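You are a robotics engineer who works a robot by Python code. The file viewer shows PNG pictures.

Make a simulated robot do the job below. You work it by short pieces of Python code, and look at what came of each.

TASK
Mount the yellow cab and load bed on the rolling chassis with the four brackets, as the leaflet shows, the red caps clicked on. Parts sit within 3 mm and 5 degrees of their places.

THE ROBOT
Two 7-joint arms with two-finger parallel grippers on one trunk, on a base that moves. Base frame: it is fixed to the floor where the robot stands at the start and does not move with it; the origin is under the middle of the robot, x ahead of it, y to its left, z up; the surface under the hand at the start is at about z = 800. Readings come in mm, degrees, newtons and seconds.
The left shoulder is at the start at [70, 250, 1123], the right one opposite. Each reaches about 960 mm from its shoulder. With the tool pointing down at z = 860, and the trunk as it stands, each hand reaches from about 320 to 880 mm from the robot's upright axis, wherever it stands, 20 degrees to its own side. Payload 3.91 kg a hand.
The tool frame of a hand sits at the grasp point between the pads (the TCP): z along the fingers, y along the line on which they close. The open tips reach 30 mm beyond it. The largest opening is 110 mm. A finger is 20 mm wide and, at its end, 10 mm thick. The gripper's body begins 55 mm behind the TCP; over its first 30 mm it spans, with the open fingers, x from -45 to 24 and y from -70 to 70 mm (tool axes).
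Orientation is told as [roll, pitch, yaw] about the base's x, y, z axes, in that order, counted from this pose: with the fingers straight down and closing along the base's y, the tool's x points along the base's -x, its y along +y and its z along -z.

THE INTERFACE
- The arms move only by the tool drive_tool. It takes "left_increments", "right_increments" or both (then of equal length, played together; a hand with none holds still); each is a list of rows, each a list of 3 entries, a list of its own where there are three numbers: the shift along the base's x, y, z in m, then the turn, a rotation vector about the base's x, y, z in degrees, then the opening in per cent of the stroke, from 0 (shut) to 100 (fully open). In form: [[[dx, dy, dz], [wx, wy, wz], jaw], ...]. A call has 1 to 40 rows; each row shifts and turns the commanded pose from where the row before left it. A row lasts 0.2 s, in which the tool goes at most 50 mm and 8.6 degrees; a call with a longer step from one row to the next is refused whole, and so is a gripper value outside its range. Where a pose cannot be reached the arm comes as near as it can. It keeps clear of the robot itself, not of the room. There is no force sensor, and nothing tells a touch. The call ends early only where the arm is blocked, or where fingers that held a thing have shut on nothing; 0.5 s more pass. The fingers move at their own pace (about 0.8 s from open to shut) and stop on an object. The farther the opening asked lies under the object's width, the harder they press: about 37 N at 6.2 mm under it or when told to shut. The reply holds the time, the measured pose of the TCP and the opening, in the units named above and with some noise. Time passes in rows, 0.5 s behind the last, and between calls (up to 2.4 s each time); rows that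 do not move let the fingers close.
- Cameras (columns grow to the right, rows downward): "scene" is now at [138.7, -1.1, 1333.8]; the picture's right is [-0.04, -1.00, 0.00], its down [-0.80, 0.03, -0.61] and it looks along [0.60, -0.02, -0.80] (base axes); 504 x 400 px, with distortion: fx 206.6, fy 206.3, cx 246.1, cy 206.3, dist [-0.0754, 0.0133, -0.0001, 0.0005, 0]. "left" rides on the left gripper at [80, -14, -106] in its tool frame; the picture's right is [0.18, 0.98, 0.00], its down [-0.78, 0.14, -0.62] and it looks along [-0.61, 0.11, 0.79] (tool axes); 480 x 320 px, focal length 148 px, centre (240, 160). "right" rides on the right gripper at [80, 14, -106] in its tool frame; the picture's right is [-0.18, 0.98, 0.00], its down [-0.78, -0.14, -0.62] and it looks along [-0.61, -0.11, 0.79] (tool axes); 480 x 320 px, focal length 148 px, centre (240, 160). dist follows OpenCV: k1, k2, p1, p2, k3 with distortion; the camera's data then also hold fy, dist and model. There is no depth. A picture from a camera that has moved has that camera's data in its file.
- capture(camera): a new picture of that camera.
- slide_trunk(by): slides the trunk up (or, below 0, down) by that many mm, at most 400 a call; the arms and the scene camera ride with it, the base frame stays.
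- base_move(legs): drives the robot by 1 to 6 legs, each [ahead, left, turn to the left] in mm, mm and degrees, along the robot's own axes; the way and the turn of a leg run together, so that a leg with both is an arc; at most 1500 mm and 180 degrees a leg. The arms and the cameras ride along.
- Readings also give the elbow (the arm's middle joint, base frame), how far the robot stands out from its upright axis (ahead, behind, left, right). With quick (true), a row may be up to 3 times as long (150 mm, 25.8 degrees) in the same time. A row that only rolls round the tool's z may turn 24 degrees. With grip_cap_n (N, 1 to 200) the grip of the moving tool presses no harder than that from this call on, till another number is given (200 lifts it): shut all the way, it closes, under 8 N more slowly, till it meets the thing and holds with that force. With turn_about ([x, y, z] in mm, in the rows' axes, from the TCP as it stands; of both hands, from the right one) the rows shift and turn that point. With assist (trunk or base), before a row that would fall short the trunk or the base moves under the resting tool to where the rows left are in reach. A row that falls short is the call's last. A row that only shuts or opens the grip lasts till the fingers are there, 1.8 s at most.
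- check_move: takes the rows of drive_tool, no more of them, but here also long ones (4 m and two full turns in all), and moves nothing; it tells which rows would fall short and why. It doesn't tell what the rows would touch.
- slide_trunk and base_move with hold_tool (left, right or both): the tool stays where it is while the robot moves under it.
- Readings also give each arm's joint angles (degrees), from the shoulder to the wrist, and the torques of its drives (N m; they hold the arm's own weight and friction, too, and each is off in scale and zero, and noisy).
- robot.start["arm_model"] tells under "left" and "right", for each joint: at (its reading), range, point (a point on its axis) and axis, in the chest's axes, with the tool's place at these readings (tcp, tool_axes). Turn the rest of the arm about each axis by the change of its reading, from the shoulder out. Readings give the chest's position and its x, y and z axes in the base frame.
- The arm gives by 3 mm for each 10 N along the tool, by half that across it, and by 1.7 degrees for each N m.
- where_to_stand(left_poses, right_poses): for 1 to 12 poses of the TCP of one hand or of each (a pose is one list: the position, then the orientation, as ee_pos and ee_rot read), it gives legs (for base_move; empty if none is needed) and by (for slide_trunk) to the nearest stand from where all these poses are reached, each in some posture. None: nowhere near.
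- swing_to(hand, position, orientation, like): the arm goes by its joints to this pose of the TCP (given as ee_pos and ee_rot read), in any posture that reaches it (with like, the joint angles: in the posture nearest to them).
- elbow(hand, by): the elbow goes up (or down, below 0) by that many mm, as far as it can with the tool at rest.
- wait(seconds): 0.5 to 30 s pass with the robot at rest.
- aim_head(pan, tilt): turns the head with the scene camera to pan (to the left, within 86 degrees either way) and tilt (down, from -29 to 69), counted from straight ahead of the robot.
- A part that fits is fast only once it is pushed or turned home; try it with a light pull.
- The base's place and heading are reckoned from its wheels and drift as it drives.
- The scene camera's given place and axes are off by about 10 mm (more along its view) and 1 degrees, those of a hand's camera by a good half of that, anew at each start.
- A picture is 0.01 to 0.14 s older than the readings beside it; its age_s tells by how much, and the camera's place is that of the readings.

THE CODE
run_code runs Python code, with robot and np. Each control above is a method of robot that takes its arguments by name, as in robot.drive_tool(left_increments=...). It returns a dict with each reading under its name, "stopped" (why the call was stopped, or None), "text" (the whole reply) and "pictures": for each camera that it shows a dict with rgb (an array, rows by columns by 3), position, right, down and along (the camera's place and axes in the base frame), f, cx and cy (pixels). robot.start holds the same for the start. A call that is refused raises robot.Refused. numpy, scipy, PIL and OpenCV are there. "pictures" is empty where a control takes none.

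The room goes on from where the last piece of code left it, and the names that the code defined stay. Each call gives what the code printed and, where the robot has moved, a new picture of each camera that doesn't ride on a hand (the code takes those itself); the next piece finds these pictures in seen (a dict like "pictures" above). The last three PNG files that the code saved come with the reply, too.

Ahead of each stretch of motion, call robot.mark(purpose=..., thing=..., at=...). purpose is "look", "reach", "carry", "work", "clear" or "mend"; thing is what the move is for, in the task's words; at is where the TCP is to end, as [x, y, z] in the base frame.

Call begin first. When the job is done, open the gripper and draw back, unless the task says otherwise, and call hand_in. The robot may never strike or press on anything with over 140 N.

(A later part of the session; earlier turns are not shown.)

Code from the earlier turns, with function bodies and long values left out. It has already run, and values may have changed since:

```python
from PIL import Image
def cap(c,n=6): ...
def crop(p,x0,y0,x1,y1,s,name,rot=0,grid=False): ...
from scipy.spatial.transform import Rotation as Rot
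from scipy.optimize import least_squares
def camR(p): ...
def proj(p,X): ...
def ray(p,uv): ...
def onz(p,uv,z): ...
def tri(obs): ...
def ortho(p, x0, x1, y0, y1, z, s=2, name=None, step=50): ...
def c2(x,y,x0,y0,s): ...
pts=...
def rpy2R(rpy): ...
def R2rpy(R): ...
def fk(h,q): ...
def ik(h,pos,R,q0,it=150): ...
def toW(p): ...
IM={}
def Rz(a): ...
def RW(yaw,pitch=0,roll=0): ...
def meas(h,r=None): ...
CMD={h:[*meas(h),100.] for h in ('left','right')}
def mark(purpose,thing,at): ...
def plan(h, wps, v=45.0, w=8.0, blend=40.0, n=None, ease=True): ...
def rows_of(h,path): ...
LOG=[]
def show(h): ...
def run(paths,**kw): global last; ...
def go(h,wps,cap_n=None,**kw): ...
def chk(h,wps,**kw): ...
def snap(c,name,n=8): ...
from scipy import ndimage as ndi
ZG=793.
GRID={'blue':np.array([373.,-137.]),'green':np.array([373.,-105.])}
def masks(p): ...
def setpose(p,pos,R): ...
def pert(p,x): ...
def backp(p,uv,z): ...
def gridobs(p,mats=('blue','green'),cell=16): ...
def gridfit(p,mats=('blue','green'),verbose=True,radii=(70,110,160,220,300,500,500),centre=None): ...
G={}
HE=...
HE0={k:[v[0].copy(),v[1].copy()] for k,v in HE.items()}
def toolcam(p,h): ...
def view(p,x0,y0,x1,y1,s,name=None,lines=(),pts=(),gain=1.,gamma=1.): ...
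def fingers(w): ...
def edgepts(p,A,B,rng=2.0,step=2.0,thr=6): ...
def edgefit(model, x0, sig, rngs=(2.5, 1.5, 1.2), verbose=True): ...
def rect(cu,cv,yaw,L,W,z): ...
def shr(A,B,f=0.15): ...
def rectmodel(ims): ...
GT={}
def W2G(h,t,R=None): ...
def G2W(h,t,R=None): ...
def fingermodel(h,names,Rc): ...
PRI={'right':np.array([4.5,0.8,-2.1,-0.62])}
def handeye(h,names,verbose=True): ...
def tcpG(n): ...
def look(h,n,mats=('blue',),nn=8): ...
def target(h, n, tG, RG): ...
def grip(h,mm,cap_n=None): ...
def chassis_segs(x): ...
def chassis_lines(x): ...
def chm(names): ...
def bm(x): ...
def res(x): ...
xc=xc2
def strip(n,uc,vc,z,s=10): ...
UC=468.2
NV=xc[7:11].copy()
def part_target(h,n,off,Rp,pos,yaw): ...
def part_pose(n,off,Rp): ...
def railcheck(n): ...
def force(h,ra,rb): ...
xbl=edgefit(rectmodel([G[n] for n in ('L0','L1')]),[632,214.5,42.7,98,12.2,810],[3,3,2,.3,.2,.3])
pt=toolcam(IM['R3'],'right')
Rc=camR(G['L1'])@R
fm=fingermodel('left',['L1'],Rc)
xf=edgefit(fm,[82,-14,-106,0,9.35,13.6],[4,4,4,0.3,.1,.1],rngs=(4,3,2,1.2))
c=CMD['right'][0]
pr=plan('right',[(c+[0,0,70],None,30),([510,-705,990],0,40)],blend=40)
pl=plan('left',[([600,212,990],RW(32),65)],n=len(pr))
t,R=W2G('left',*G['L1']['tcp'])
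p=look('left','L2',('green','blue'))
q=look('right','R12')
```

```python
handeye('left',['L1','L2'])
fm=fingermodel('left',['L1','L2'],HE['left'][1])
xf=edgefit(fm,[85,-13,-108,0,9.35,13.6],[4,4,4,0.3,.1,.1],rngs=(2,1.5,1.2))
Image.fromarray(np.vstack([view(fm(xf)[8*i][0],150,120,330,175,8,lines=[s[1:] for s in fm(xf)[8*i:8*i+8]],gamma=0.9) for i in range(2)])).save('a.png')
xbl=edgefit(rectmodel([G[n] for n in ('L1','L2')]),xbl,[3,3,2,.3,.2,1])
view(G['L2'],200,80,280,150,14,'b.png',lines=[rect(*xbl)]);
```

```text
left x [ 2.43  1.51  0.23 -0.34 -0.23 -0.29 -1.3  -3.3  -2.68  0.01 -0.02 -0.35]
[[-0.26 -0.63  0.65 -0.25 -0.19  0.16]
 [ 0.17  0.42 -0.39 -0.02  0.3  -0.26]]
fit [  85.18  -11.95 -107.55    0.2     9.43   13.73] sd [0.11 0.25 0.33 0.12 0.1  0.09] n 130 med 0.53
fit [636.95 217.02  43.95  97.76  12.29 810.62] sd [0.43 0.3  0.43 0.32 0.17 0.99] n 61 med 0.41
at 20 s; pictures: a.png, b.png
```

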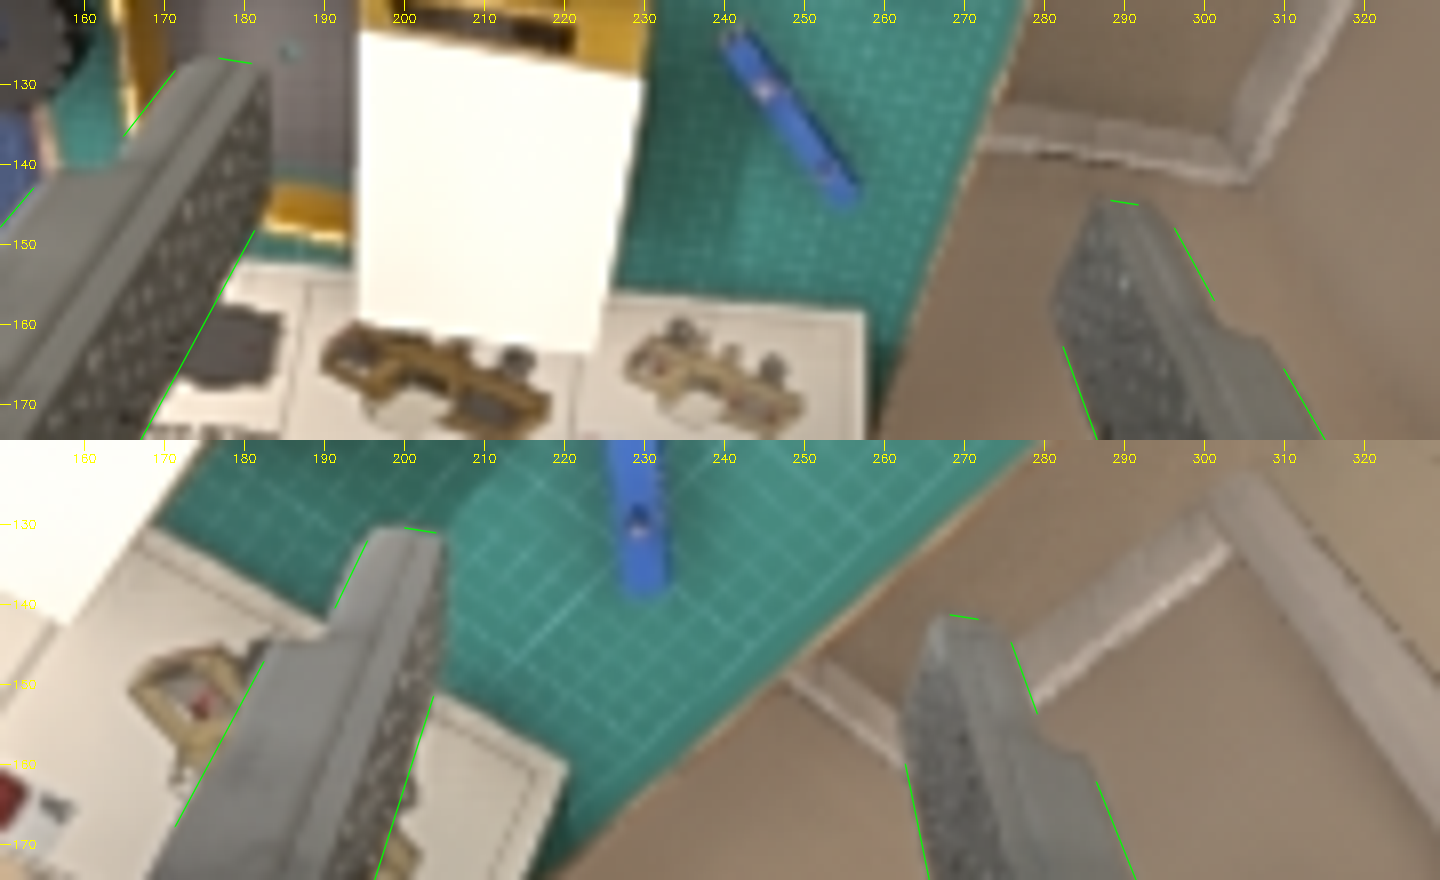

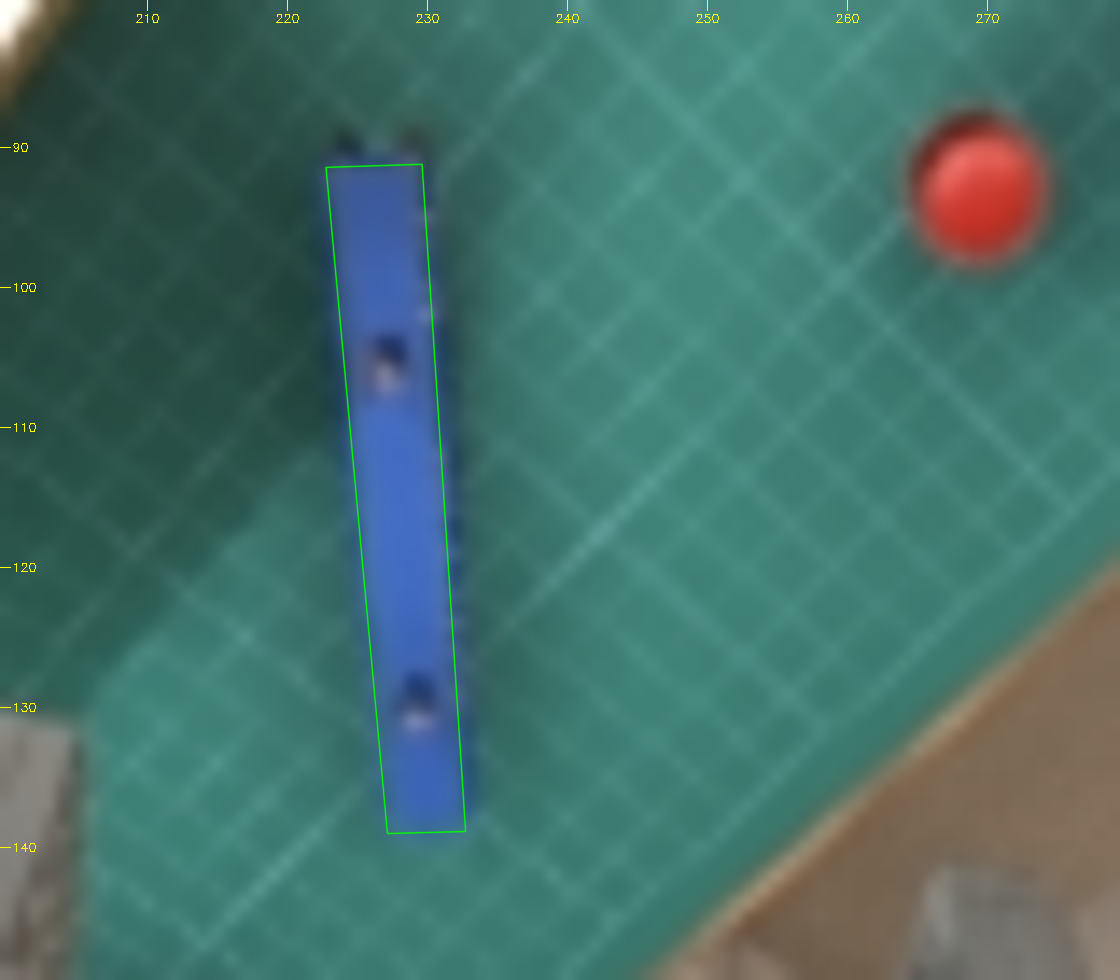

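```python
for uv in ((227.2,104.7),(229.3,128.7)): print(Rz(-xbl[2])@(onz(G['L2'],uv,810.3)-[xbl[0],xbl[1],810]))
PRI['left']=np.array([5.2,2.05,-1.55,-0.1]); handeye('left',['L1','L2'])
t,R=target('left','L2',[xbl[0],xbl[1],827],xbl[2])
go('left',[(t+[0,0,65],R,32),(t,R,28)],v=35,blend=35)
p=look('left','L3',('green','blue'))
view(p,160,50,320,200,8,'a.png',lines=[rect(*xbl)]);
```

```text
[-25.24  -0.15   0.3 ]
[24.37  0.27  0.3 ]
left x [ 5.19  2.08 -1.53 -0.33 -0.23 -0.1   2.58 -2.52 -4.52  0.02 -0.02 -0.15]
[[-0.29 -0.04  0.66 -0.25 -0.16  0.21]
 [ 0.16  0.04 -0.38 -0.01  0.28 -0.21]]
left t 21.8 pos [634.35 219.15 830.8 ] rpy [ 0.   0.1 44.1] err [-0.4  -0.74  0.18] w 26.8 
   q [84.9, 63.7, -98.2, 96.6, 86.2, -77.6, 77.3] tau [18.46, 1.65, 9.18, 0.58, 0.25, -0.08, -0.06] stopped None
gridfit n 71 med 0.241 dpos [-0.08 -1.3  -2.11] drot [ 0.59  0.01 -0.01]
L3 tcpG [637.95 216.21 825.04] [ 0.44 -0.32 43.93]
at 22 s; pictures: scene, a.png
```

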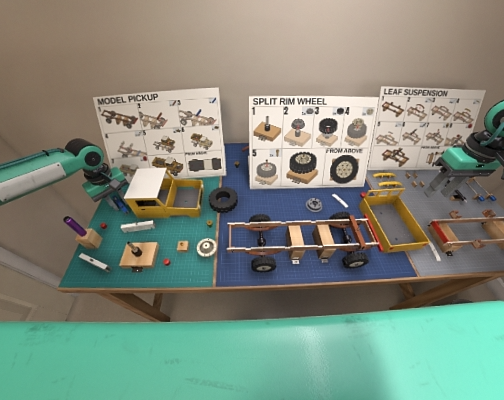

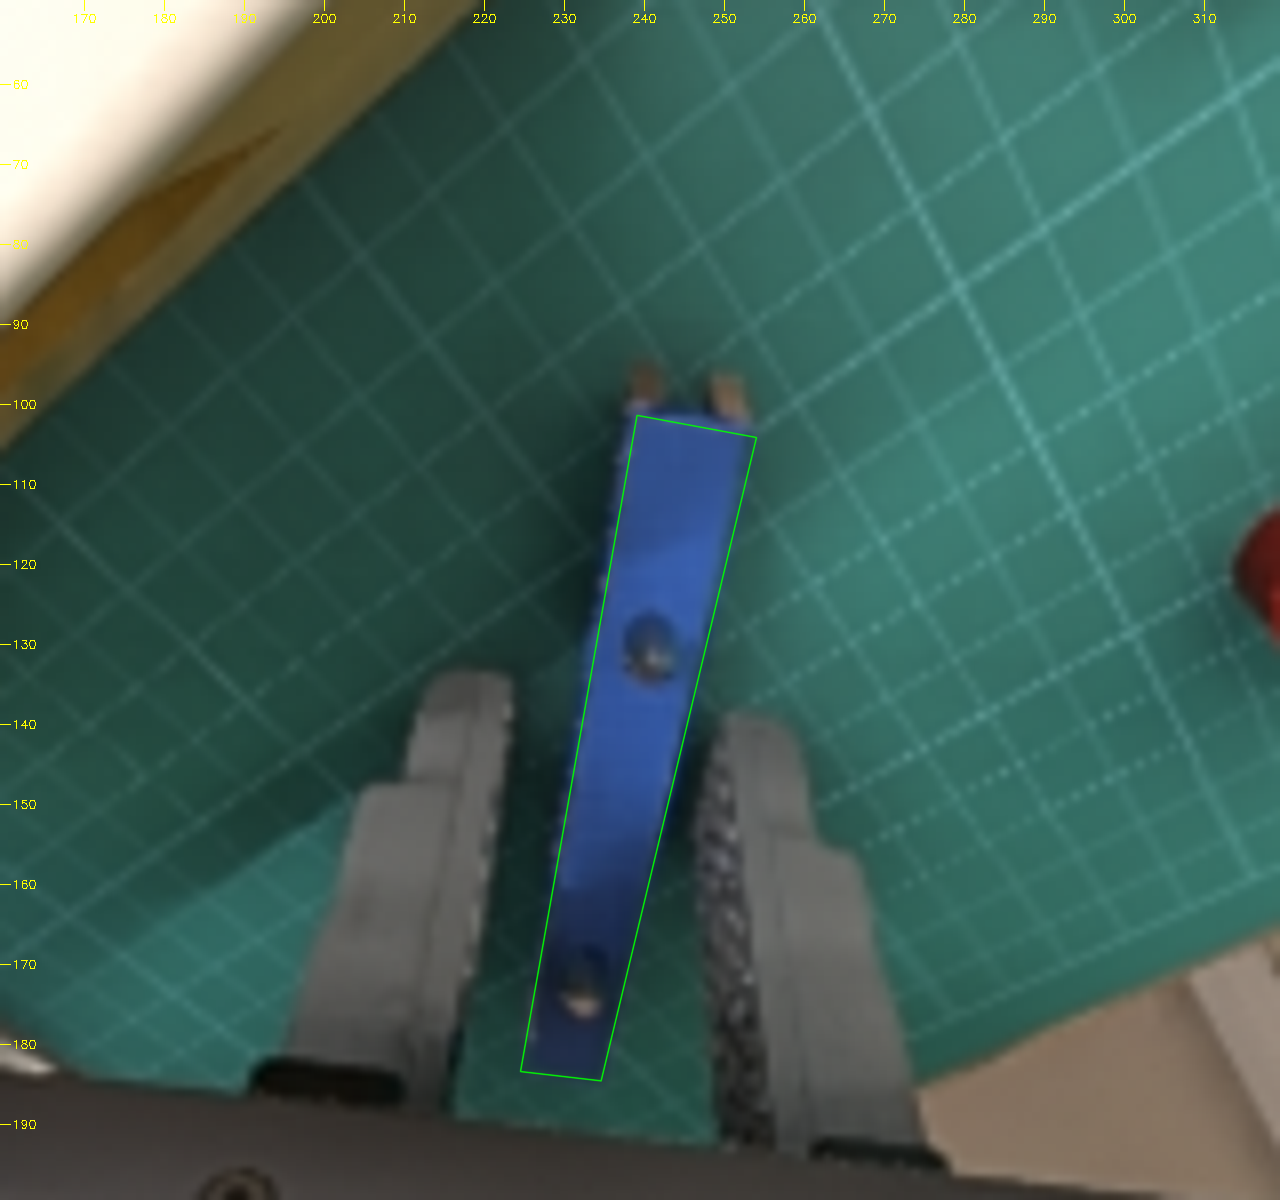

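```python
grip('left',0,30)
def gridobs(p,mats=('blue','green'),cell=20):
    g=np.log(p['rgb'].astype(float).sum(2)+30); out=[]; D=np.arange(-5,5,0.1)
    for mi,(m,M) in enumerate(masks(p).items()):
        if m not in mats or M.sum()<50: continue
        Mf=M.astype(float); hp=(g-ndi.gaussian_filter(g*Mf,2.0)/(ndi.gaussian_filter(Mf,2.0)+1e-9))
        yy,xx=np.nonzero(M); uv=np.c_[xx,yy].astype(float); h=np.clip(hp[yy,xx],-.15,.15)
        X=backp(p,uv,ZG); Xa=backp(p,uv+[1,0],ZG)-X; Xb=backp(p,uv+[0,1],ZG)-X
        cid=(yy//cell)*100+xx//cell
        for c in np.unique(cid):
            s=cid==c
            if s.sum()<cell*cell*0.35: continue
            hs=h[s]-h[s].mean()
            for ax in (0,1):
                fp=np.hypot(Xa[s,ax],Xb[s,ax]).mean()
                if fp>3.6: continue
                e=(X[s,ax][None]-GRID[m][ax]-D[:,None]+5)%10-5
                Tm=np.exp(-e**2/(2*(0.7*fp+0.1)**2)); W=Tm.copy(); Tm-=Tm.mean(1,keepdims=True)
                cc=Tm@hs/(np.linalg.norm(Tm,axis=1)*np.linalg.norm(hs)+1e-9); i=cc.argmax(); q=cc[i]
                if q<0.3: continue
                d=D[i]; cu=(uv[s]*W[i][:,None]).sum(0)/W[i].sum(); Xc=backp(p,cu[None],ZG)[0]
                out.append([cu[0],cu[1],ax,Xc[ax]-d,1.4*q/max(fp,1.0),mi,d,Xc[0],Xc[1]])
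    return np.array(out).reshape(-1,9)
def gridfit2(p,mats=('blue','green'),sp=2.,sr=0.15):
    x=np.zeros(6)
    for it in range(3):
        o=gridobs(pert(p,x),mats)
        def res(x):
            X=backp(pert(p,x),o[:,:2],ZG); return np.r_[(X[np.arange(len(o)),o[:,2].astype(int)]-o[:,3])*o[:,4]/0.1,x[:3]/sp,x[3:]/sr]
        s=least_squares(res,x,loss='soft_l1' if it==0 else 'cauchy',f_scale=1.5); x=s.x
    print('gridfit n',len(o),'med',round(np.median(np.abs(o[:,6])),3),'d',x,'sd',np.sqrt(np.diag(np.linalg.inv(s.jac.T@s.jac))))
    return pert(p,x)
def locate(h,n):
    p=IM[n]; t,R=W2G(h,*p['tcp']); c,Rc=HE[h]; q=setpose(p,t+R@c,Rc@R.T); q['cx'],q['cy']=239.5,159.5
    G[n]=q
    try: G[n]=gridfit2(q)
    except Exception as e: print('gridfit failed',e)
    t,R=tcpG(n); print(n,'tcpG',t,R2rpy(R)); return G[n]
def look(h,n,nn=8):
    snap(h,n,nn); return locate(h,n)
locate('left','L2'); locate('left','L3'); p=look('left','L4')
xbl=edgefit(rectmodel([G[n] for n in ('L1','L2','L3')]),xbl,[3,3,2,.3,.2,1])
def heldmodel(n,h,z0=ZG):
    def m(x):
        c=rect(*x); p=G[n]
        if h=='left': c=[c[3],c[2],c[1],c[0]]
        out=[(p,c[0]*.97+c[1]*.03,c[0]*.65+c[1]*.35),(p,c[3]*.97+c[2]*.03,c[3]*.7+c[2]*.3),(p,*shr(c[3],c[0])),(p,c[1]*.95+c[2]*.05,c[1]*.7+c[2]*.3),(p,c[0]*.3+c[1]*.7,c[0]*.03+c[1]*.97)]
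        a,b=c[0].copy(),c[3].copy(); a[2]=b[2]=z0
        return out+[(p,a*.95+b*.05,a*.78+b*.22),(p,b*.95+a*.05,b*.78+a*.22)]
    return m
xh=edgefit(heldmodel('L4','left'),np.r_[xbl[:3],98,12.3,810.3],[3,3,2,.1,.1,.2])
def inhand(n,x,z=ZG):
    t,R=tcpG(n); off=R.T@(np.array([x[0],x[1],z])-t); Rp=R.T@RW(x[2]); print('in hand',off,Rot.from_matrix(Rp).as_rotvec(degrees=True)); return off,Rp
offB,RB=inhand('L4',xh)
Image.fromarray(np.hstack([view(G['L3'],205,88,275,195,10,lines=[rect(*xbl)]),view(p,205,88,275,195,10,lines=[rect(*xh)])])).save('a.png')
```

```text
left t 22.8 pos [634.14 219.52 830.1 ] rpy [-0.1  0.  44.2] err [-0.61 -0.37 -0.52] w 11.1 
   q [84.9, 63.7, -98.2, 96.7, 86.1, -77.5, 77.4] tau [18.38, 1.74, 9.07, 0.76, 0.36, -0.19, 0.0] stopped None
gridfit n 79 med 0.1 d [-0.17 -0.88 -0.16  0.16 -0.04 -0.01] sd [0.36 0.5  0.16 0.09 0.06 0.02]
L2 tcpG [602.14 208.58 986.08] [ 0.03 -0.14 31.84]
gridfit n 167 med 0.1 d [-0.57 -0.49 -1.66  0.29 -0.05 -0.09] sd [0.1  0.14 0.08 0.05 0.03 0.02]
L3 tcpG [637.66 216.39 825.19] [ 0.18 -0.17 43.86]
gridfit n 172 med 0.1 d [-0.06 -1.65 -0.95  0.28  0.   -0.18] sd [0.1  0.13 0.07 0.05 0.03 0.02]
L4 tcpG [637.98 215.49 825.14] [ 0.11 -0.22 43.87]
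fit [636.29 216.36  44.44  97.79  12.29 811.05] sd [0.18 0.2  0.21 0.25 0.12 0.41] n 125 med 0.39
fit [637.91 215.17  44.05  98.04  12.24 810.3 ] sd [0.1  0.11 0.14 0.11 0.1  0.18] n 55 med 0.52
in hand [ 0.39 -0.24 32.13] [ 0.11  0.22 -0.18]
at 23 s; pictures: scene, a.png
```

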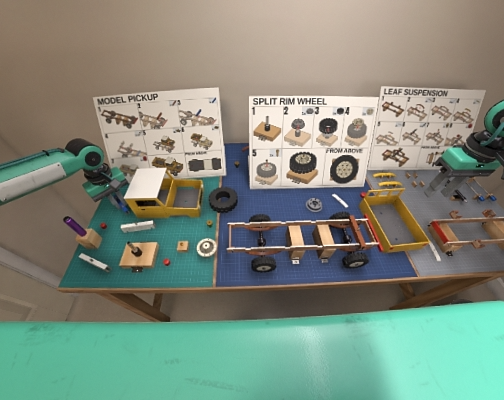

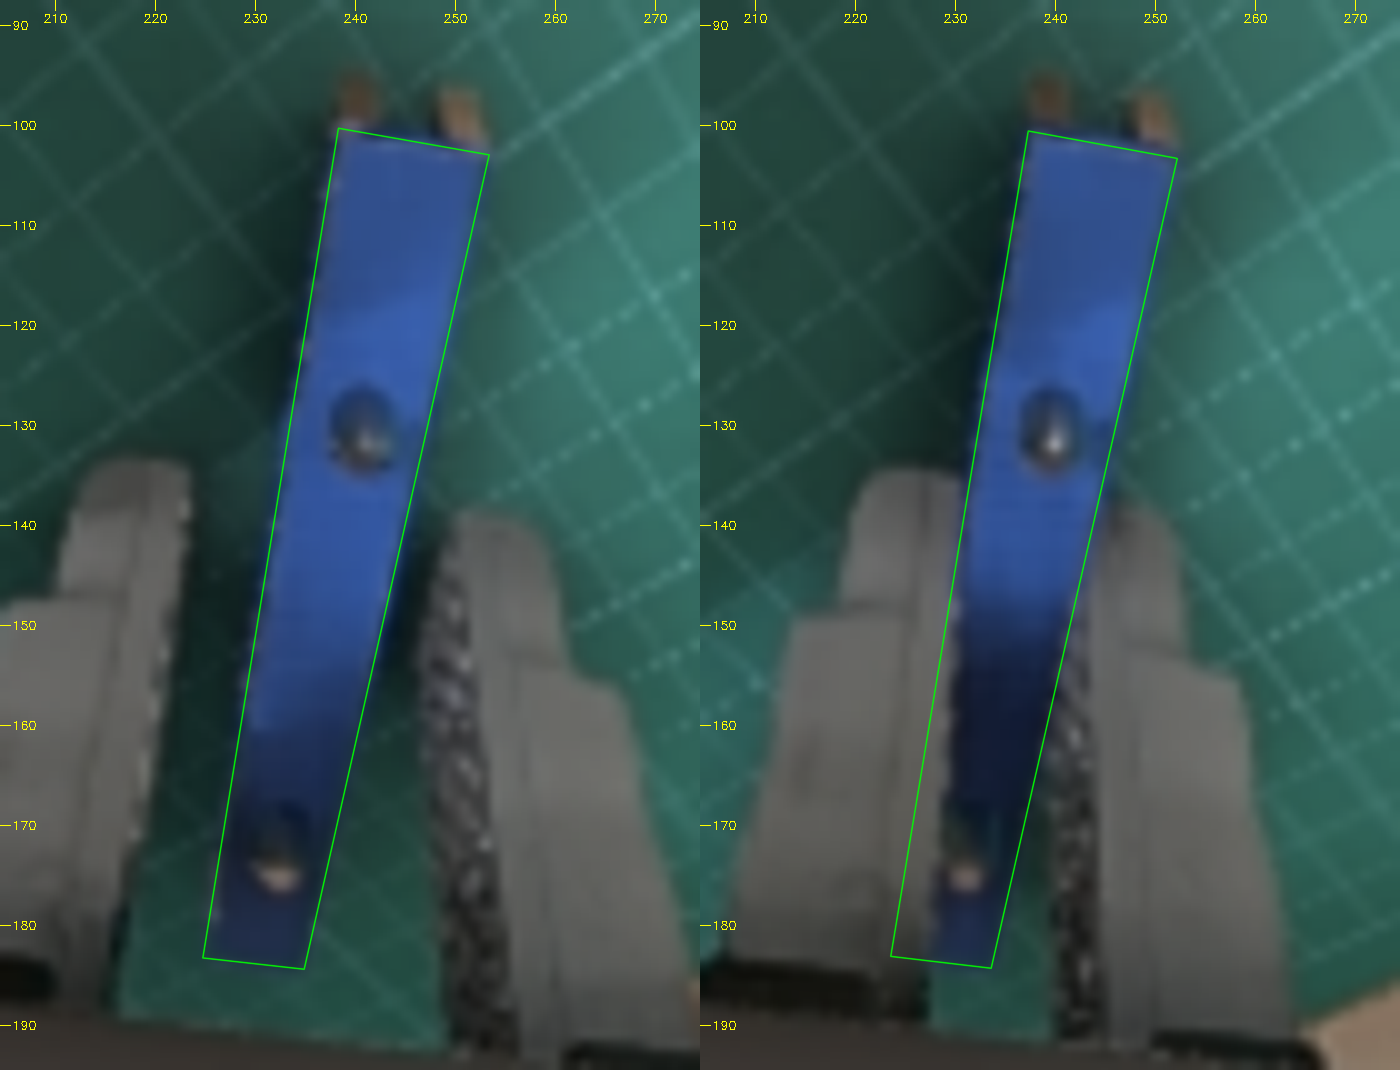

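```python
handeye('left',['L1','L2','L3','L4']); offB,RB=inhand('L4',xh)
def far_target(h,off,Rp,pos,yaw):
    R=RW(yaw)@Rp.T; return G2W(h,np.array(pos)-R@off,R)
t,R=far_target('left',offB,RB,[UC,NV[2],873],0)
mark('carry','blue bracket',t-[0,0,19])
c=CMD['left'][0]
go('left',[(c+[0,0,135],None,None),([480,-330,950],R,None),(t+[0,0,22],R,None),(t,R,None)],blend=45)
p=look('left','L5'); print(part_pose('L5',offB,RB)); railcheck('L5')
def heldrect(n,off,Rp,L=98,W=12.3,H=17.3):
    pos,rpy=part_pose(n,off,Rp); return rect(pos[0],pos[1],rpy[2],L,W,pos[2]+H)
view(p,130,50,330,200,7,'a.png',lines=chassis_lines(xc)+[heldrect('L5',offB,RB)]);
```

```text
left x [ 5.3   2.1  -1.53 -0.4  -0.42 -0.17  1.31 -3.35 -5.67  0.04  0.07 -0.3 ]
[[-0.17 -0.47 -0.01  0.49 -1.04 -0.46]
 [ 0.12 -0.04 -1.15  0.15  0.02 -0.6 ]
 [ 0.51 -1.03  1.11 -0.78  0.4   0.08]
 [-0.53  1.27 -0.32 -0.64 -0.04  0.84]]
in hand [ 0.05  0.05 31.84] [ 0.03  0.02 -0.25]
left t 27.9 pos [ 466.75 -391.99  910.1 ] rpy [0.  0.  0.1] err [-1.11  0.92 -0.43] w 11.1 
   q [91.1, -8.0, -93.9, 94.1, 90.6, -85.8, 101.9] tau [23.29, 0.38, 10.59, 0.12, 0.18, 0.04, -0.06] stopped None
gridfit n 148 med 0.1 d [3.91 0.98 1.07 0.02 0.01 0.07] sd [0.14 0.08 0.05 0.01 0.04 0.01]
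L5 tcpG [ 471.   -393.82  905.47] [ 0.06  0.08 -0.13]
(array([ 470.91, -393.73,  873.63]), array([0.03, 0.11, 0.12]))
fit [0.04 0.08 0.01] sd [0.06 0.13 0.01] n 540 med 0.24
at 28 s; pictures: scene, a.png
```

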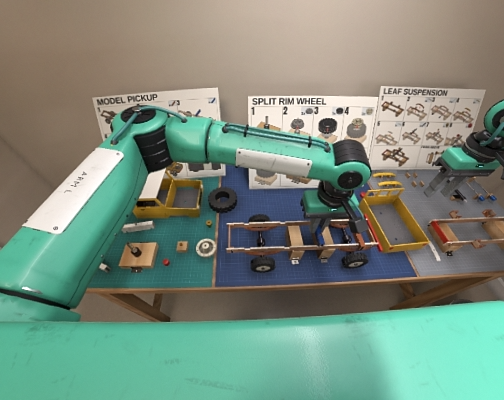

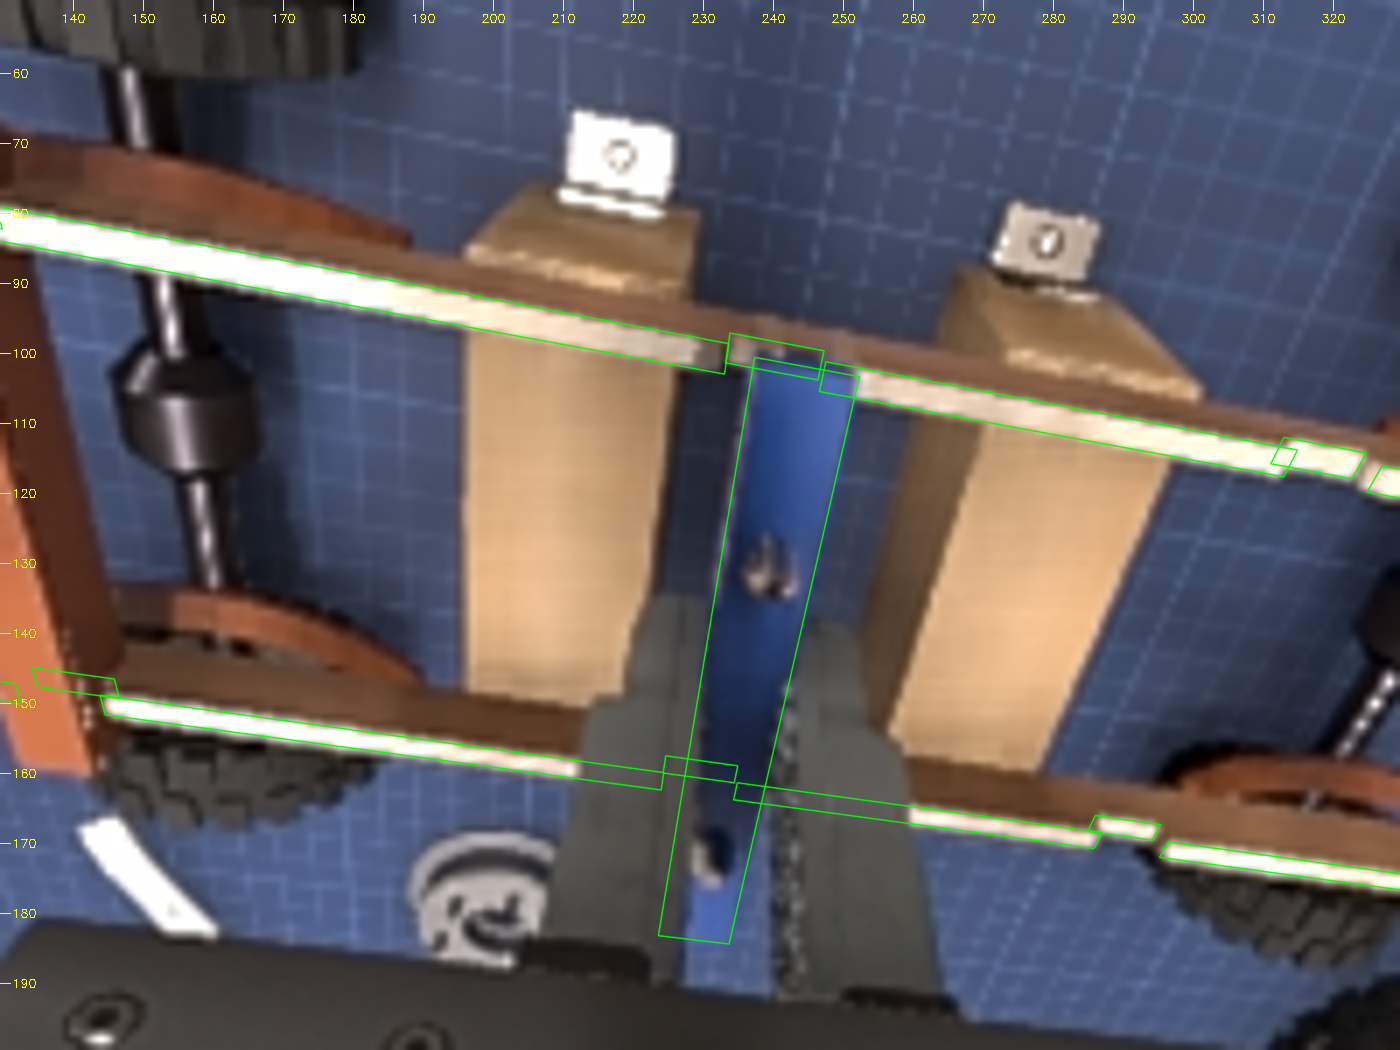

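```python
t1,R=part_target('left','L5',offB,RB,[UC,NV[2],868.5],0)
t2,R=part_target('left','L5',offB,RB,[UC,NV[2],862.5],0)
go('left',[(t1,R,None),(t2,R,None)],v=4,blend=1.5)
p=look('left','L6'); print(part_pose('L6',offB,RB)); railcheck('L6')
view(p,130,50,330,200,7,'a.png',lines=chassis_lines(xc)+[heldrect('L6',offB,RB)]);
```

```text
left t 29.0 pos [ 464.96 -396.68  899.5 ] rpy [0.1 0.  0.1] err [-0.16 -1.69  0.1 ] w 11.1 
   q [90.2, -8.7, -94.8, 93.7, 89.7, -85.1, 102.3] tau [22.35, -0.37, 10.84, 1.06, 0.29, 0.1, 0.06] stopped None
gridfit n 147 med 0.1 d [ 2.79  1.61 -0.01 -0.03 -0.01  0.1 ] sd [0.14 0.08 0.05 0.01 0.04 0.01]
L6 tcpG [ 468.08 -397.93  893.8 ] [ 0.1   0.07 -0.1 ]
(array([ 467.99, -397.82,  861.96]), array([0.07, 0.09, 0.14]))
fit [ 0.05  0.06 -0.01] sd [0.06 0.12 0.01] n 551 med 0.26
at 29 s; pictures: scene, a.png
```

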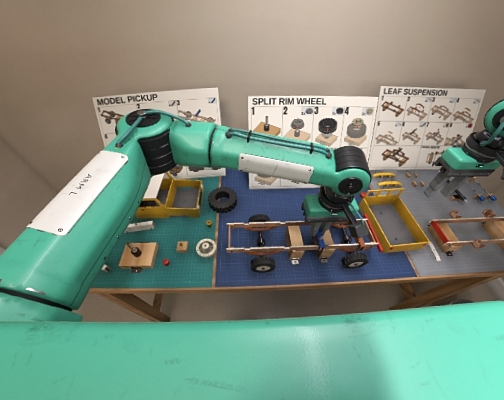

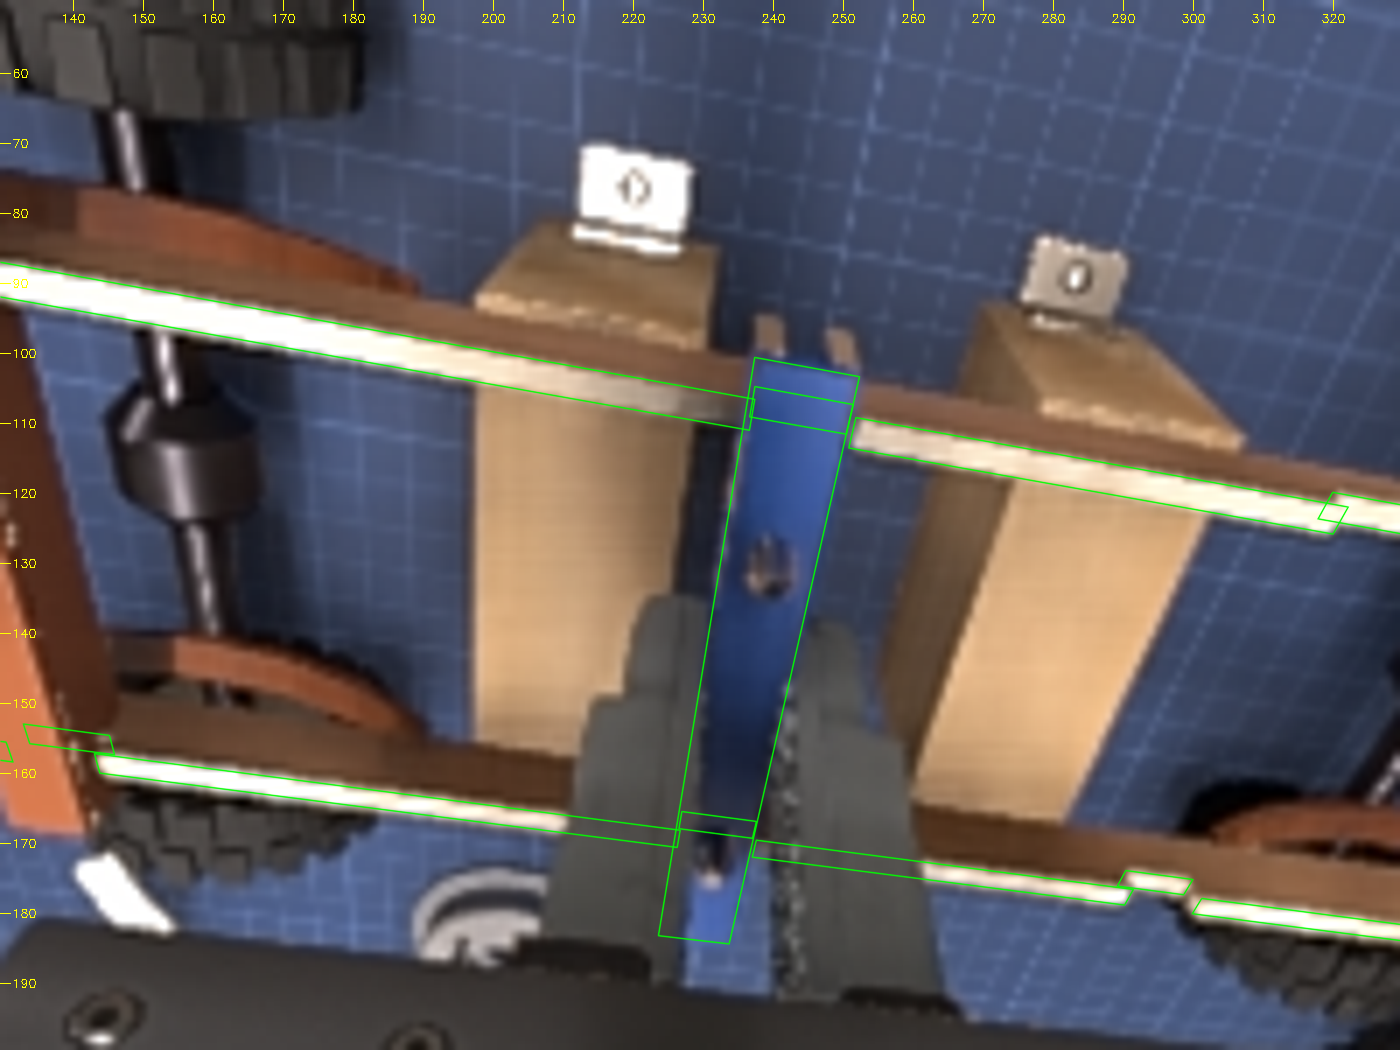

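```python
p=look('left','L7'); print(part_pose('L7',offB,RB)); railcheck('L7')
Image.fromarray(np.vstack([np.hstack([strip(n,u,v,866) for v in NV]) for n,u in (('L5',430.2),('L5',506.2),('L7',430.2),('L7',506.2))])).save('a.png')
for l in LOG: print(l['t'],l['chest position'],l['chest axes'][2])
```

```text
gridfit n 145 med 0.1 d [ 2.72  1.62 -0.04 -0.04 -0.02  0.1 ] sd [0.14 0.08 0.05 0.01 0.04 0.01]
L7 tcpG [ 468.04 -397.92  893.8 ] [ 0.1   0.05 -0.1 ]
(array([ 467.97, -397.81,  861.96]), array([0.07, 0.07, 0.15]))
fit [ 0.01  0.08 -0.  ] sd [0.06 0.12 0.01] n 551 med 0.24
4.6 [111.0, -175.5, 1123.3] [0.0031, 0.0019, 1.0]
6.1 [111.1, -175.6, 1123.3] [0.0032, 0.0019, 1.0]
7.1 [112.3, -176.3, 1122.5] [0.0031, 0.0019, 1.0]
7.8 [112.3, -176.2, 1122.5] [0.0031, 0.002, 1.0]
10.9 [111.2, -176.9, 1119.1] [0.0027, 0.0008, 1.0]
12.2 [111.0, -177.8, 1122.1] [0.0027, 0.0009, 1.0]
13.2 [110.8, -177.8, 1122.2] [0.0026, 0.0008, 1.0]
14.3 [110.8, -177.7, 1122.1] [0.0026, 0.0009, 1.0]
15.1 [108.8, -176.6, 1123.2] [0.0018, 0.0008, 1.0]
15.8 [108.4, -176.3, 1123.3] [0.0014, 0.001, 1.0]
16.6 [110.3, -177.0, 1122.9] [0.0025, 0.001, 1.0]
17.1 [110.4, -177.4, 1123.2] [0.0026, 0.0007, 1.0]
19.9 [111.5, -178.0, 1121.6] [0.0028, 0.0005, 1.0]
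21.8 [111.3, -177.9, 1121.4] [0.0027, 0.0003, 1.0]
22.8 [111.6, -177.8, 1121.3] [0.0029, 0.0004, 1.0]
27.9 [111.8, -179.5, 1122.3] [0.0037, -0.0016, 1.0]
29.0 [111.9, -179.5, 1122.3] [0.0039, -0.0016, 1.0]
at 29 s; pictures: a.png
```

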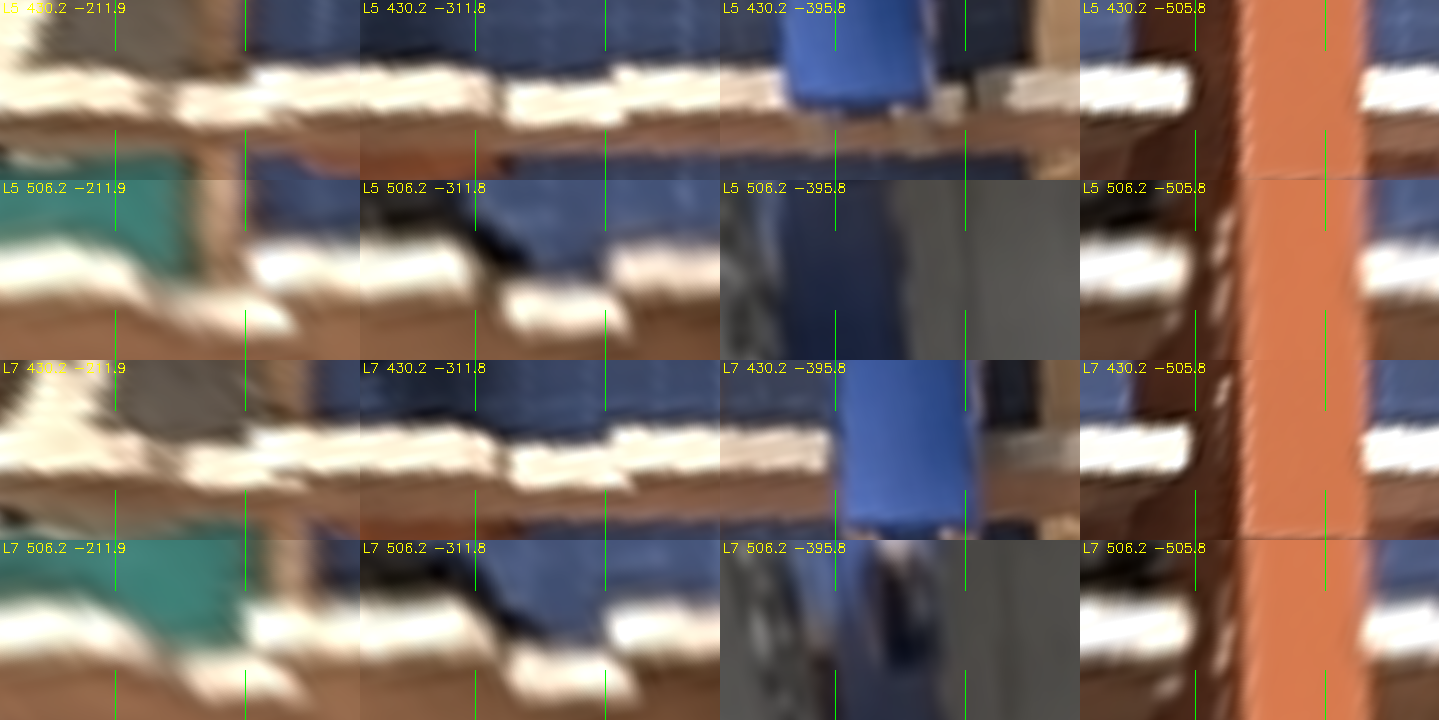

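```python
t1,R=part_target('left','L7',offB,RB,[UC,NV[2]-.3,860.5],0)
t2,R=part_target('left','L7',offB,RB,[UC,NV[2]-.3,848.3],0)
mark('work','blue bracket',t2+[0,0,5.7])
go('left',[(t1,R,None),(t2,R,None)],v=3.5,blend=1)
p=look('left','L8'); print(part_pose('L8',offB,RB)); print(force('left',LOG[-2],LOG[-1]))
view(p,130,50,330,200,7,'a.png',lines=[heldrect('L8',offB,RB)]);
```

```text
left t 30.2 pos [ 463.53 -392.77  890.8 ] rpy [-0.1  0.   0.1] err [-1.78  0.48  5.06] w 11.1 
   q [89.9, -8.5, -95.9, 93.8, 89.3, -83.9, 102.2] tau [17.03, -1.76, 4.78, -0.02, 0.26, 0.07, -0.01] stopped None
gridfit n 140 med 0.1 d [ 4.2  -0.17  0.55 -0.04 -0.02  0.04] sd [0.18 0.08 0.05 0.01 0.05 0.01]
L8 tcpG [ 468.11 -395.89  885.68] [-0.11  0.05 -0.16]
(array([ 468.03, -395.89,  853.84]), array([-0.14,  0.08,  0.09]))
[  0.99  -3.94 -17.28]
at 30 s; pictures: scene, a.png
```

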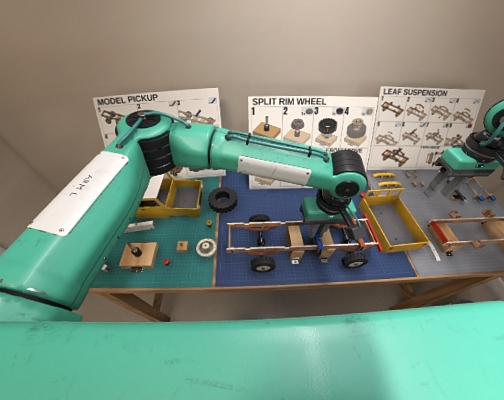

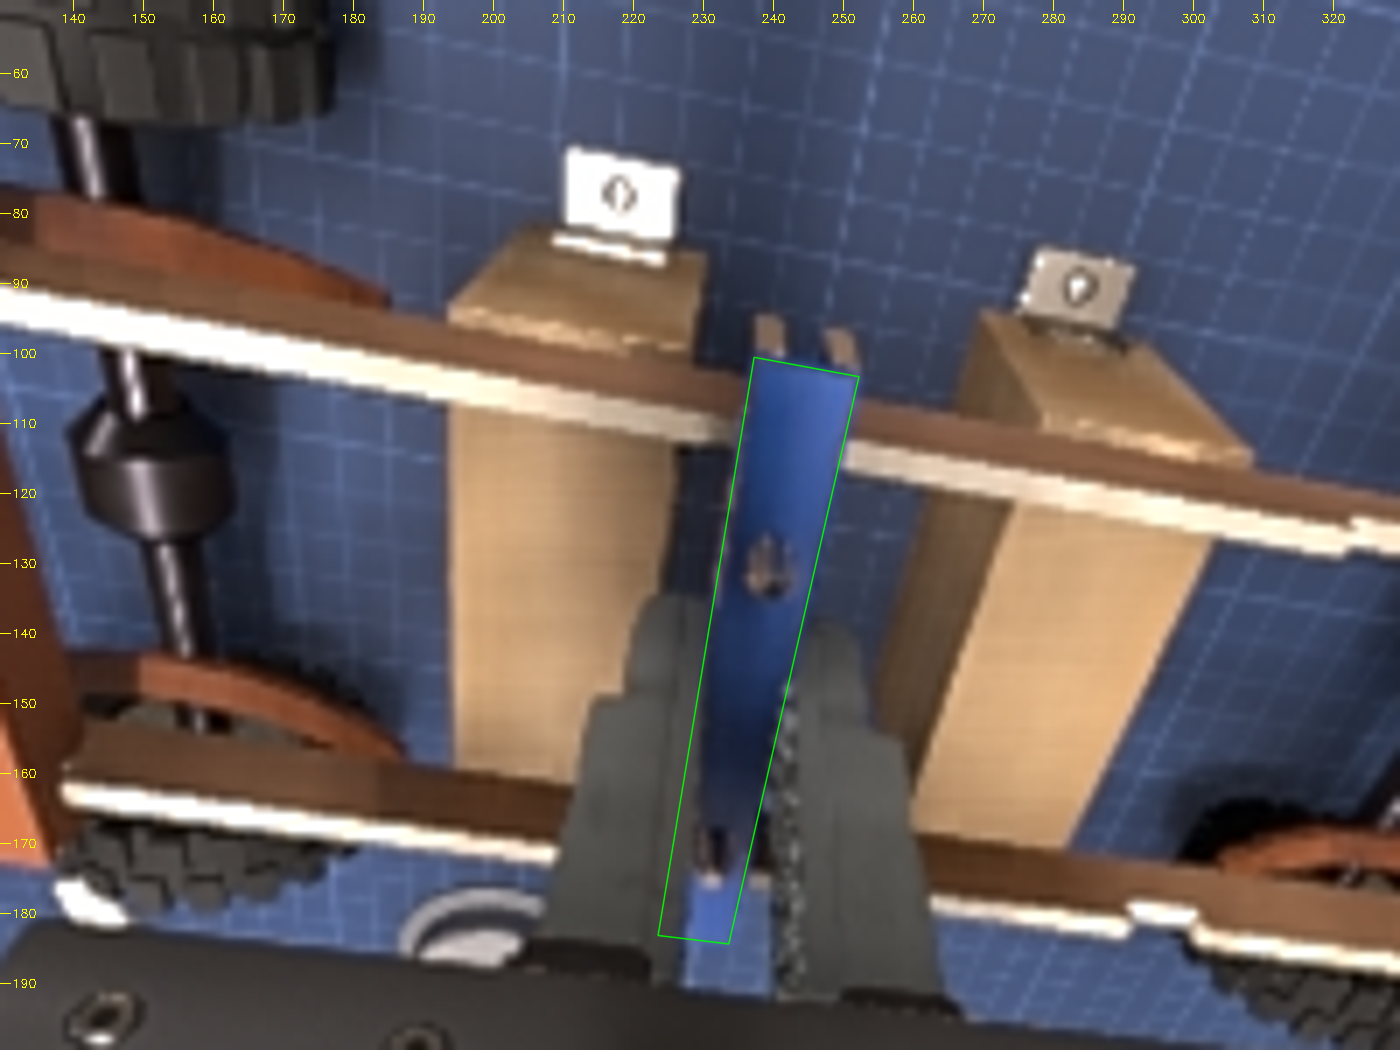

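```python
c=CMD['left'][0]
go('left',[(c+[0,0,7.2],None,None)],v=6)
p=look('left','L9'); print(part_pose('L9',offB,RB)); print(force('left',LOG[-3],LOG[-1]))
xw1=edgefit(rectmodel([G[n] for n in ('L1','L2','R0','R1')]),[543.5,123,-82,98,12.3,818],[3,3,2,.3,.3,4],rngs=(1.5,1.2,1))
xw2=edgefit(rectmodel([G[n] for n in ('L1','L0','L2')]),[425,216,66,98,12.3,818],[3,3,2,.3,.3,4],rngs=(1.5,1.2,1))
view(G['L2'],170,0,360,110,7,'a.png',lines=[rect(*xw1),rect(*xw2),rect(*xw2[:5],ZG)])
s=snap('scene','S3')
Image.fromarray(np.hstack([view(s,424,120,504,215,9,gamma=0.7),view(IM['S1'],0,50,80,145,9,gamma=0.7)])).save('b.png')
view(IM['L0'],0,160,140,290,8,'c.png',gamma=0.7);
```

```text
left t 31.3 pos [ 464.71 -394.54  892.5 ] rpy [0.  0.  0.1] err [-0.6  -1.29 -0.44] w 11.1 
   q [90.1, -8.5, -95.7, 93.9, 89.5, -84.2, 102.3] tau [23.16, 0.44, 10.84, 0.03, 0.27, -0.16, -0.04] stopped None
gridfit n 144 med 0.1 d [3.23 1.03 0.54 0.02 0.04 0.07] sd [0.17 0.08 0.05 0.01 0.05 0.01]
L9 tcpG [ 468.19 -396.31  887.3 ] [ 0.06  0.11 -0.13]
(array([ 468.08, -396.23,  855.46]), array([0.02, 0.13, 0.12]))
[2.06 0.16 0.6 ]
fit [543.09 123.92 -81.82  98.83  12.8  818.97] sd [0.08 0.19 0.19 0.34 0.13 0.52] n 173 med 0.22
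fit [424.67 216.01  67.81  98.31  12.53 819.44] sd [0.12 0.19 0.3  0.32 0.15 0.37] n 100 med 0.34
at 31 s; pictures: scene, a.png, b.png, c.png
```

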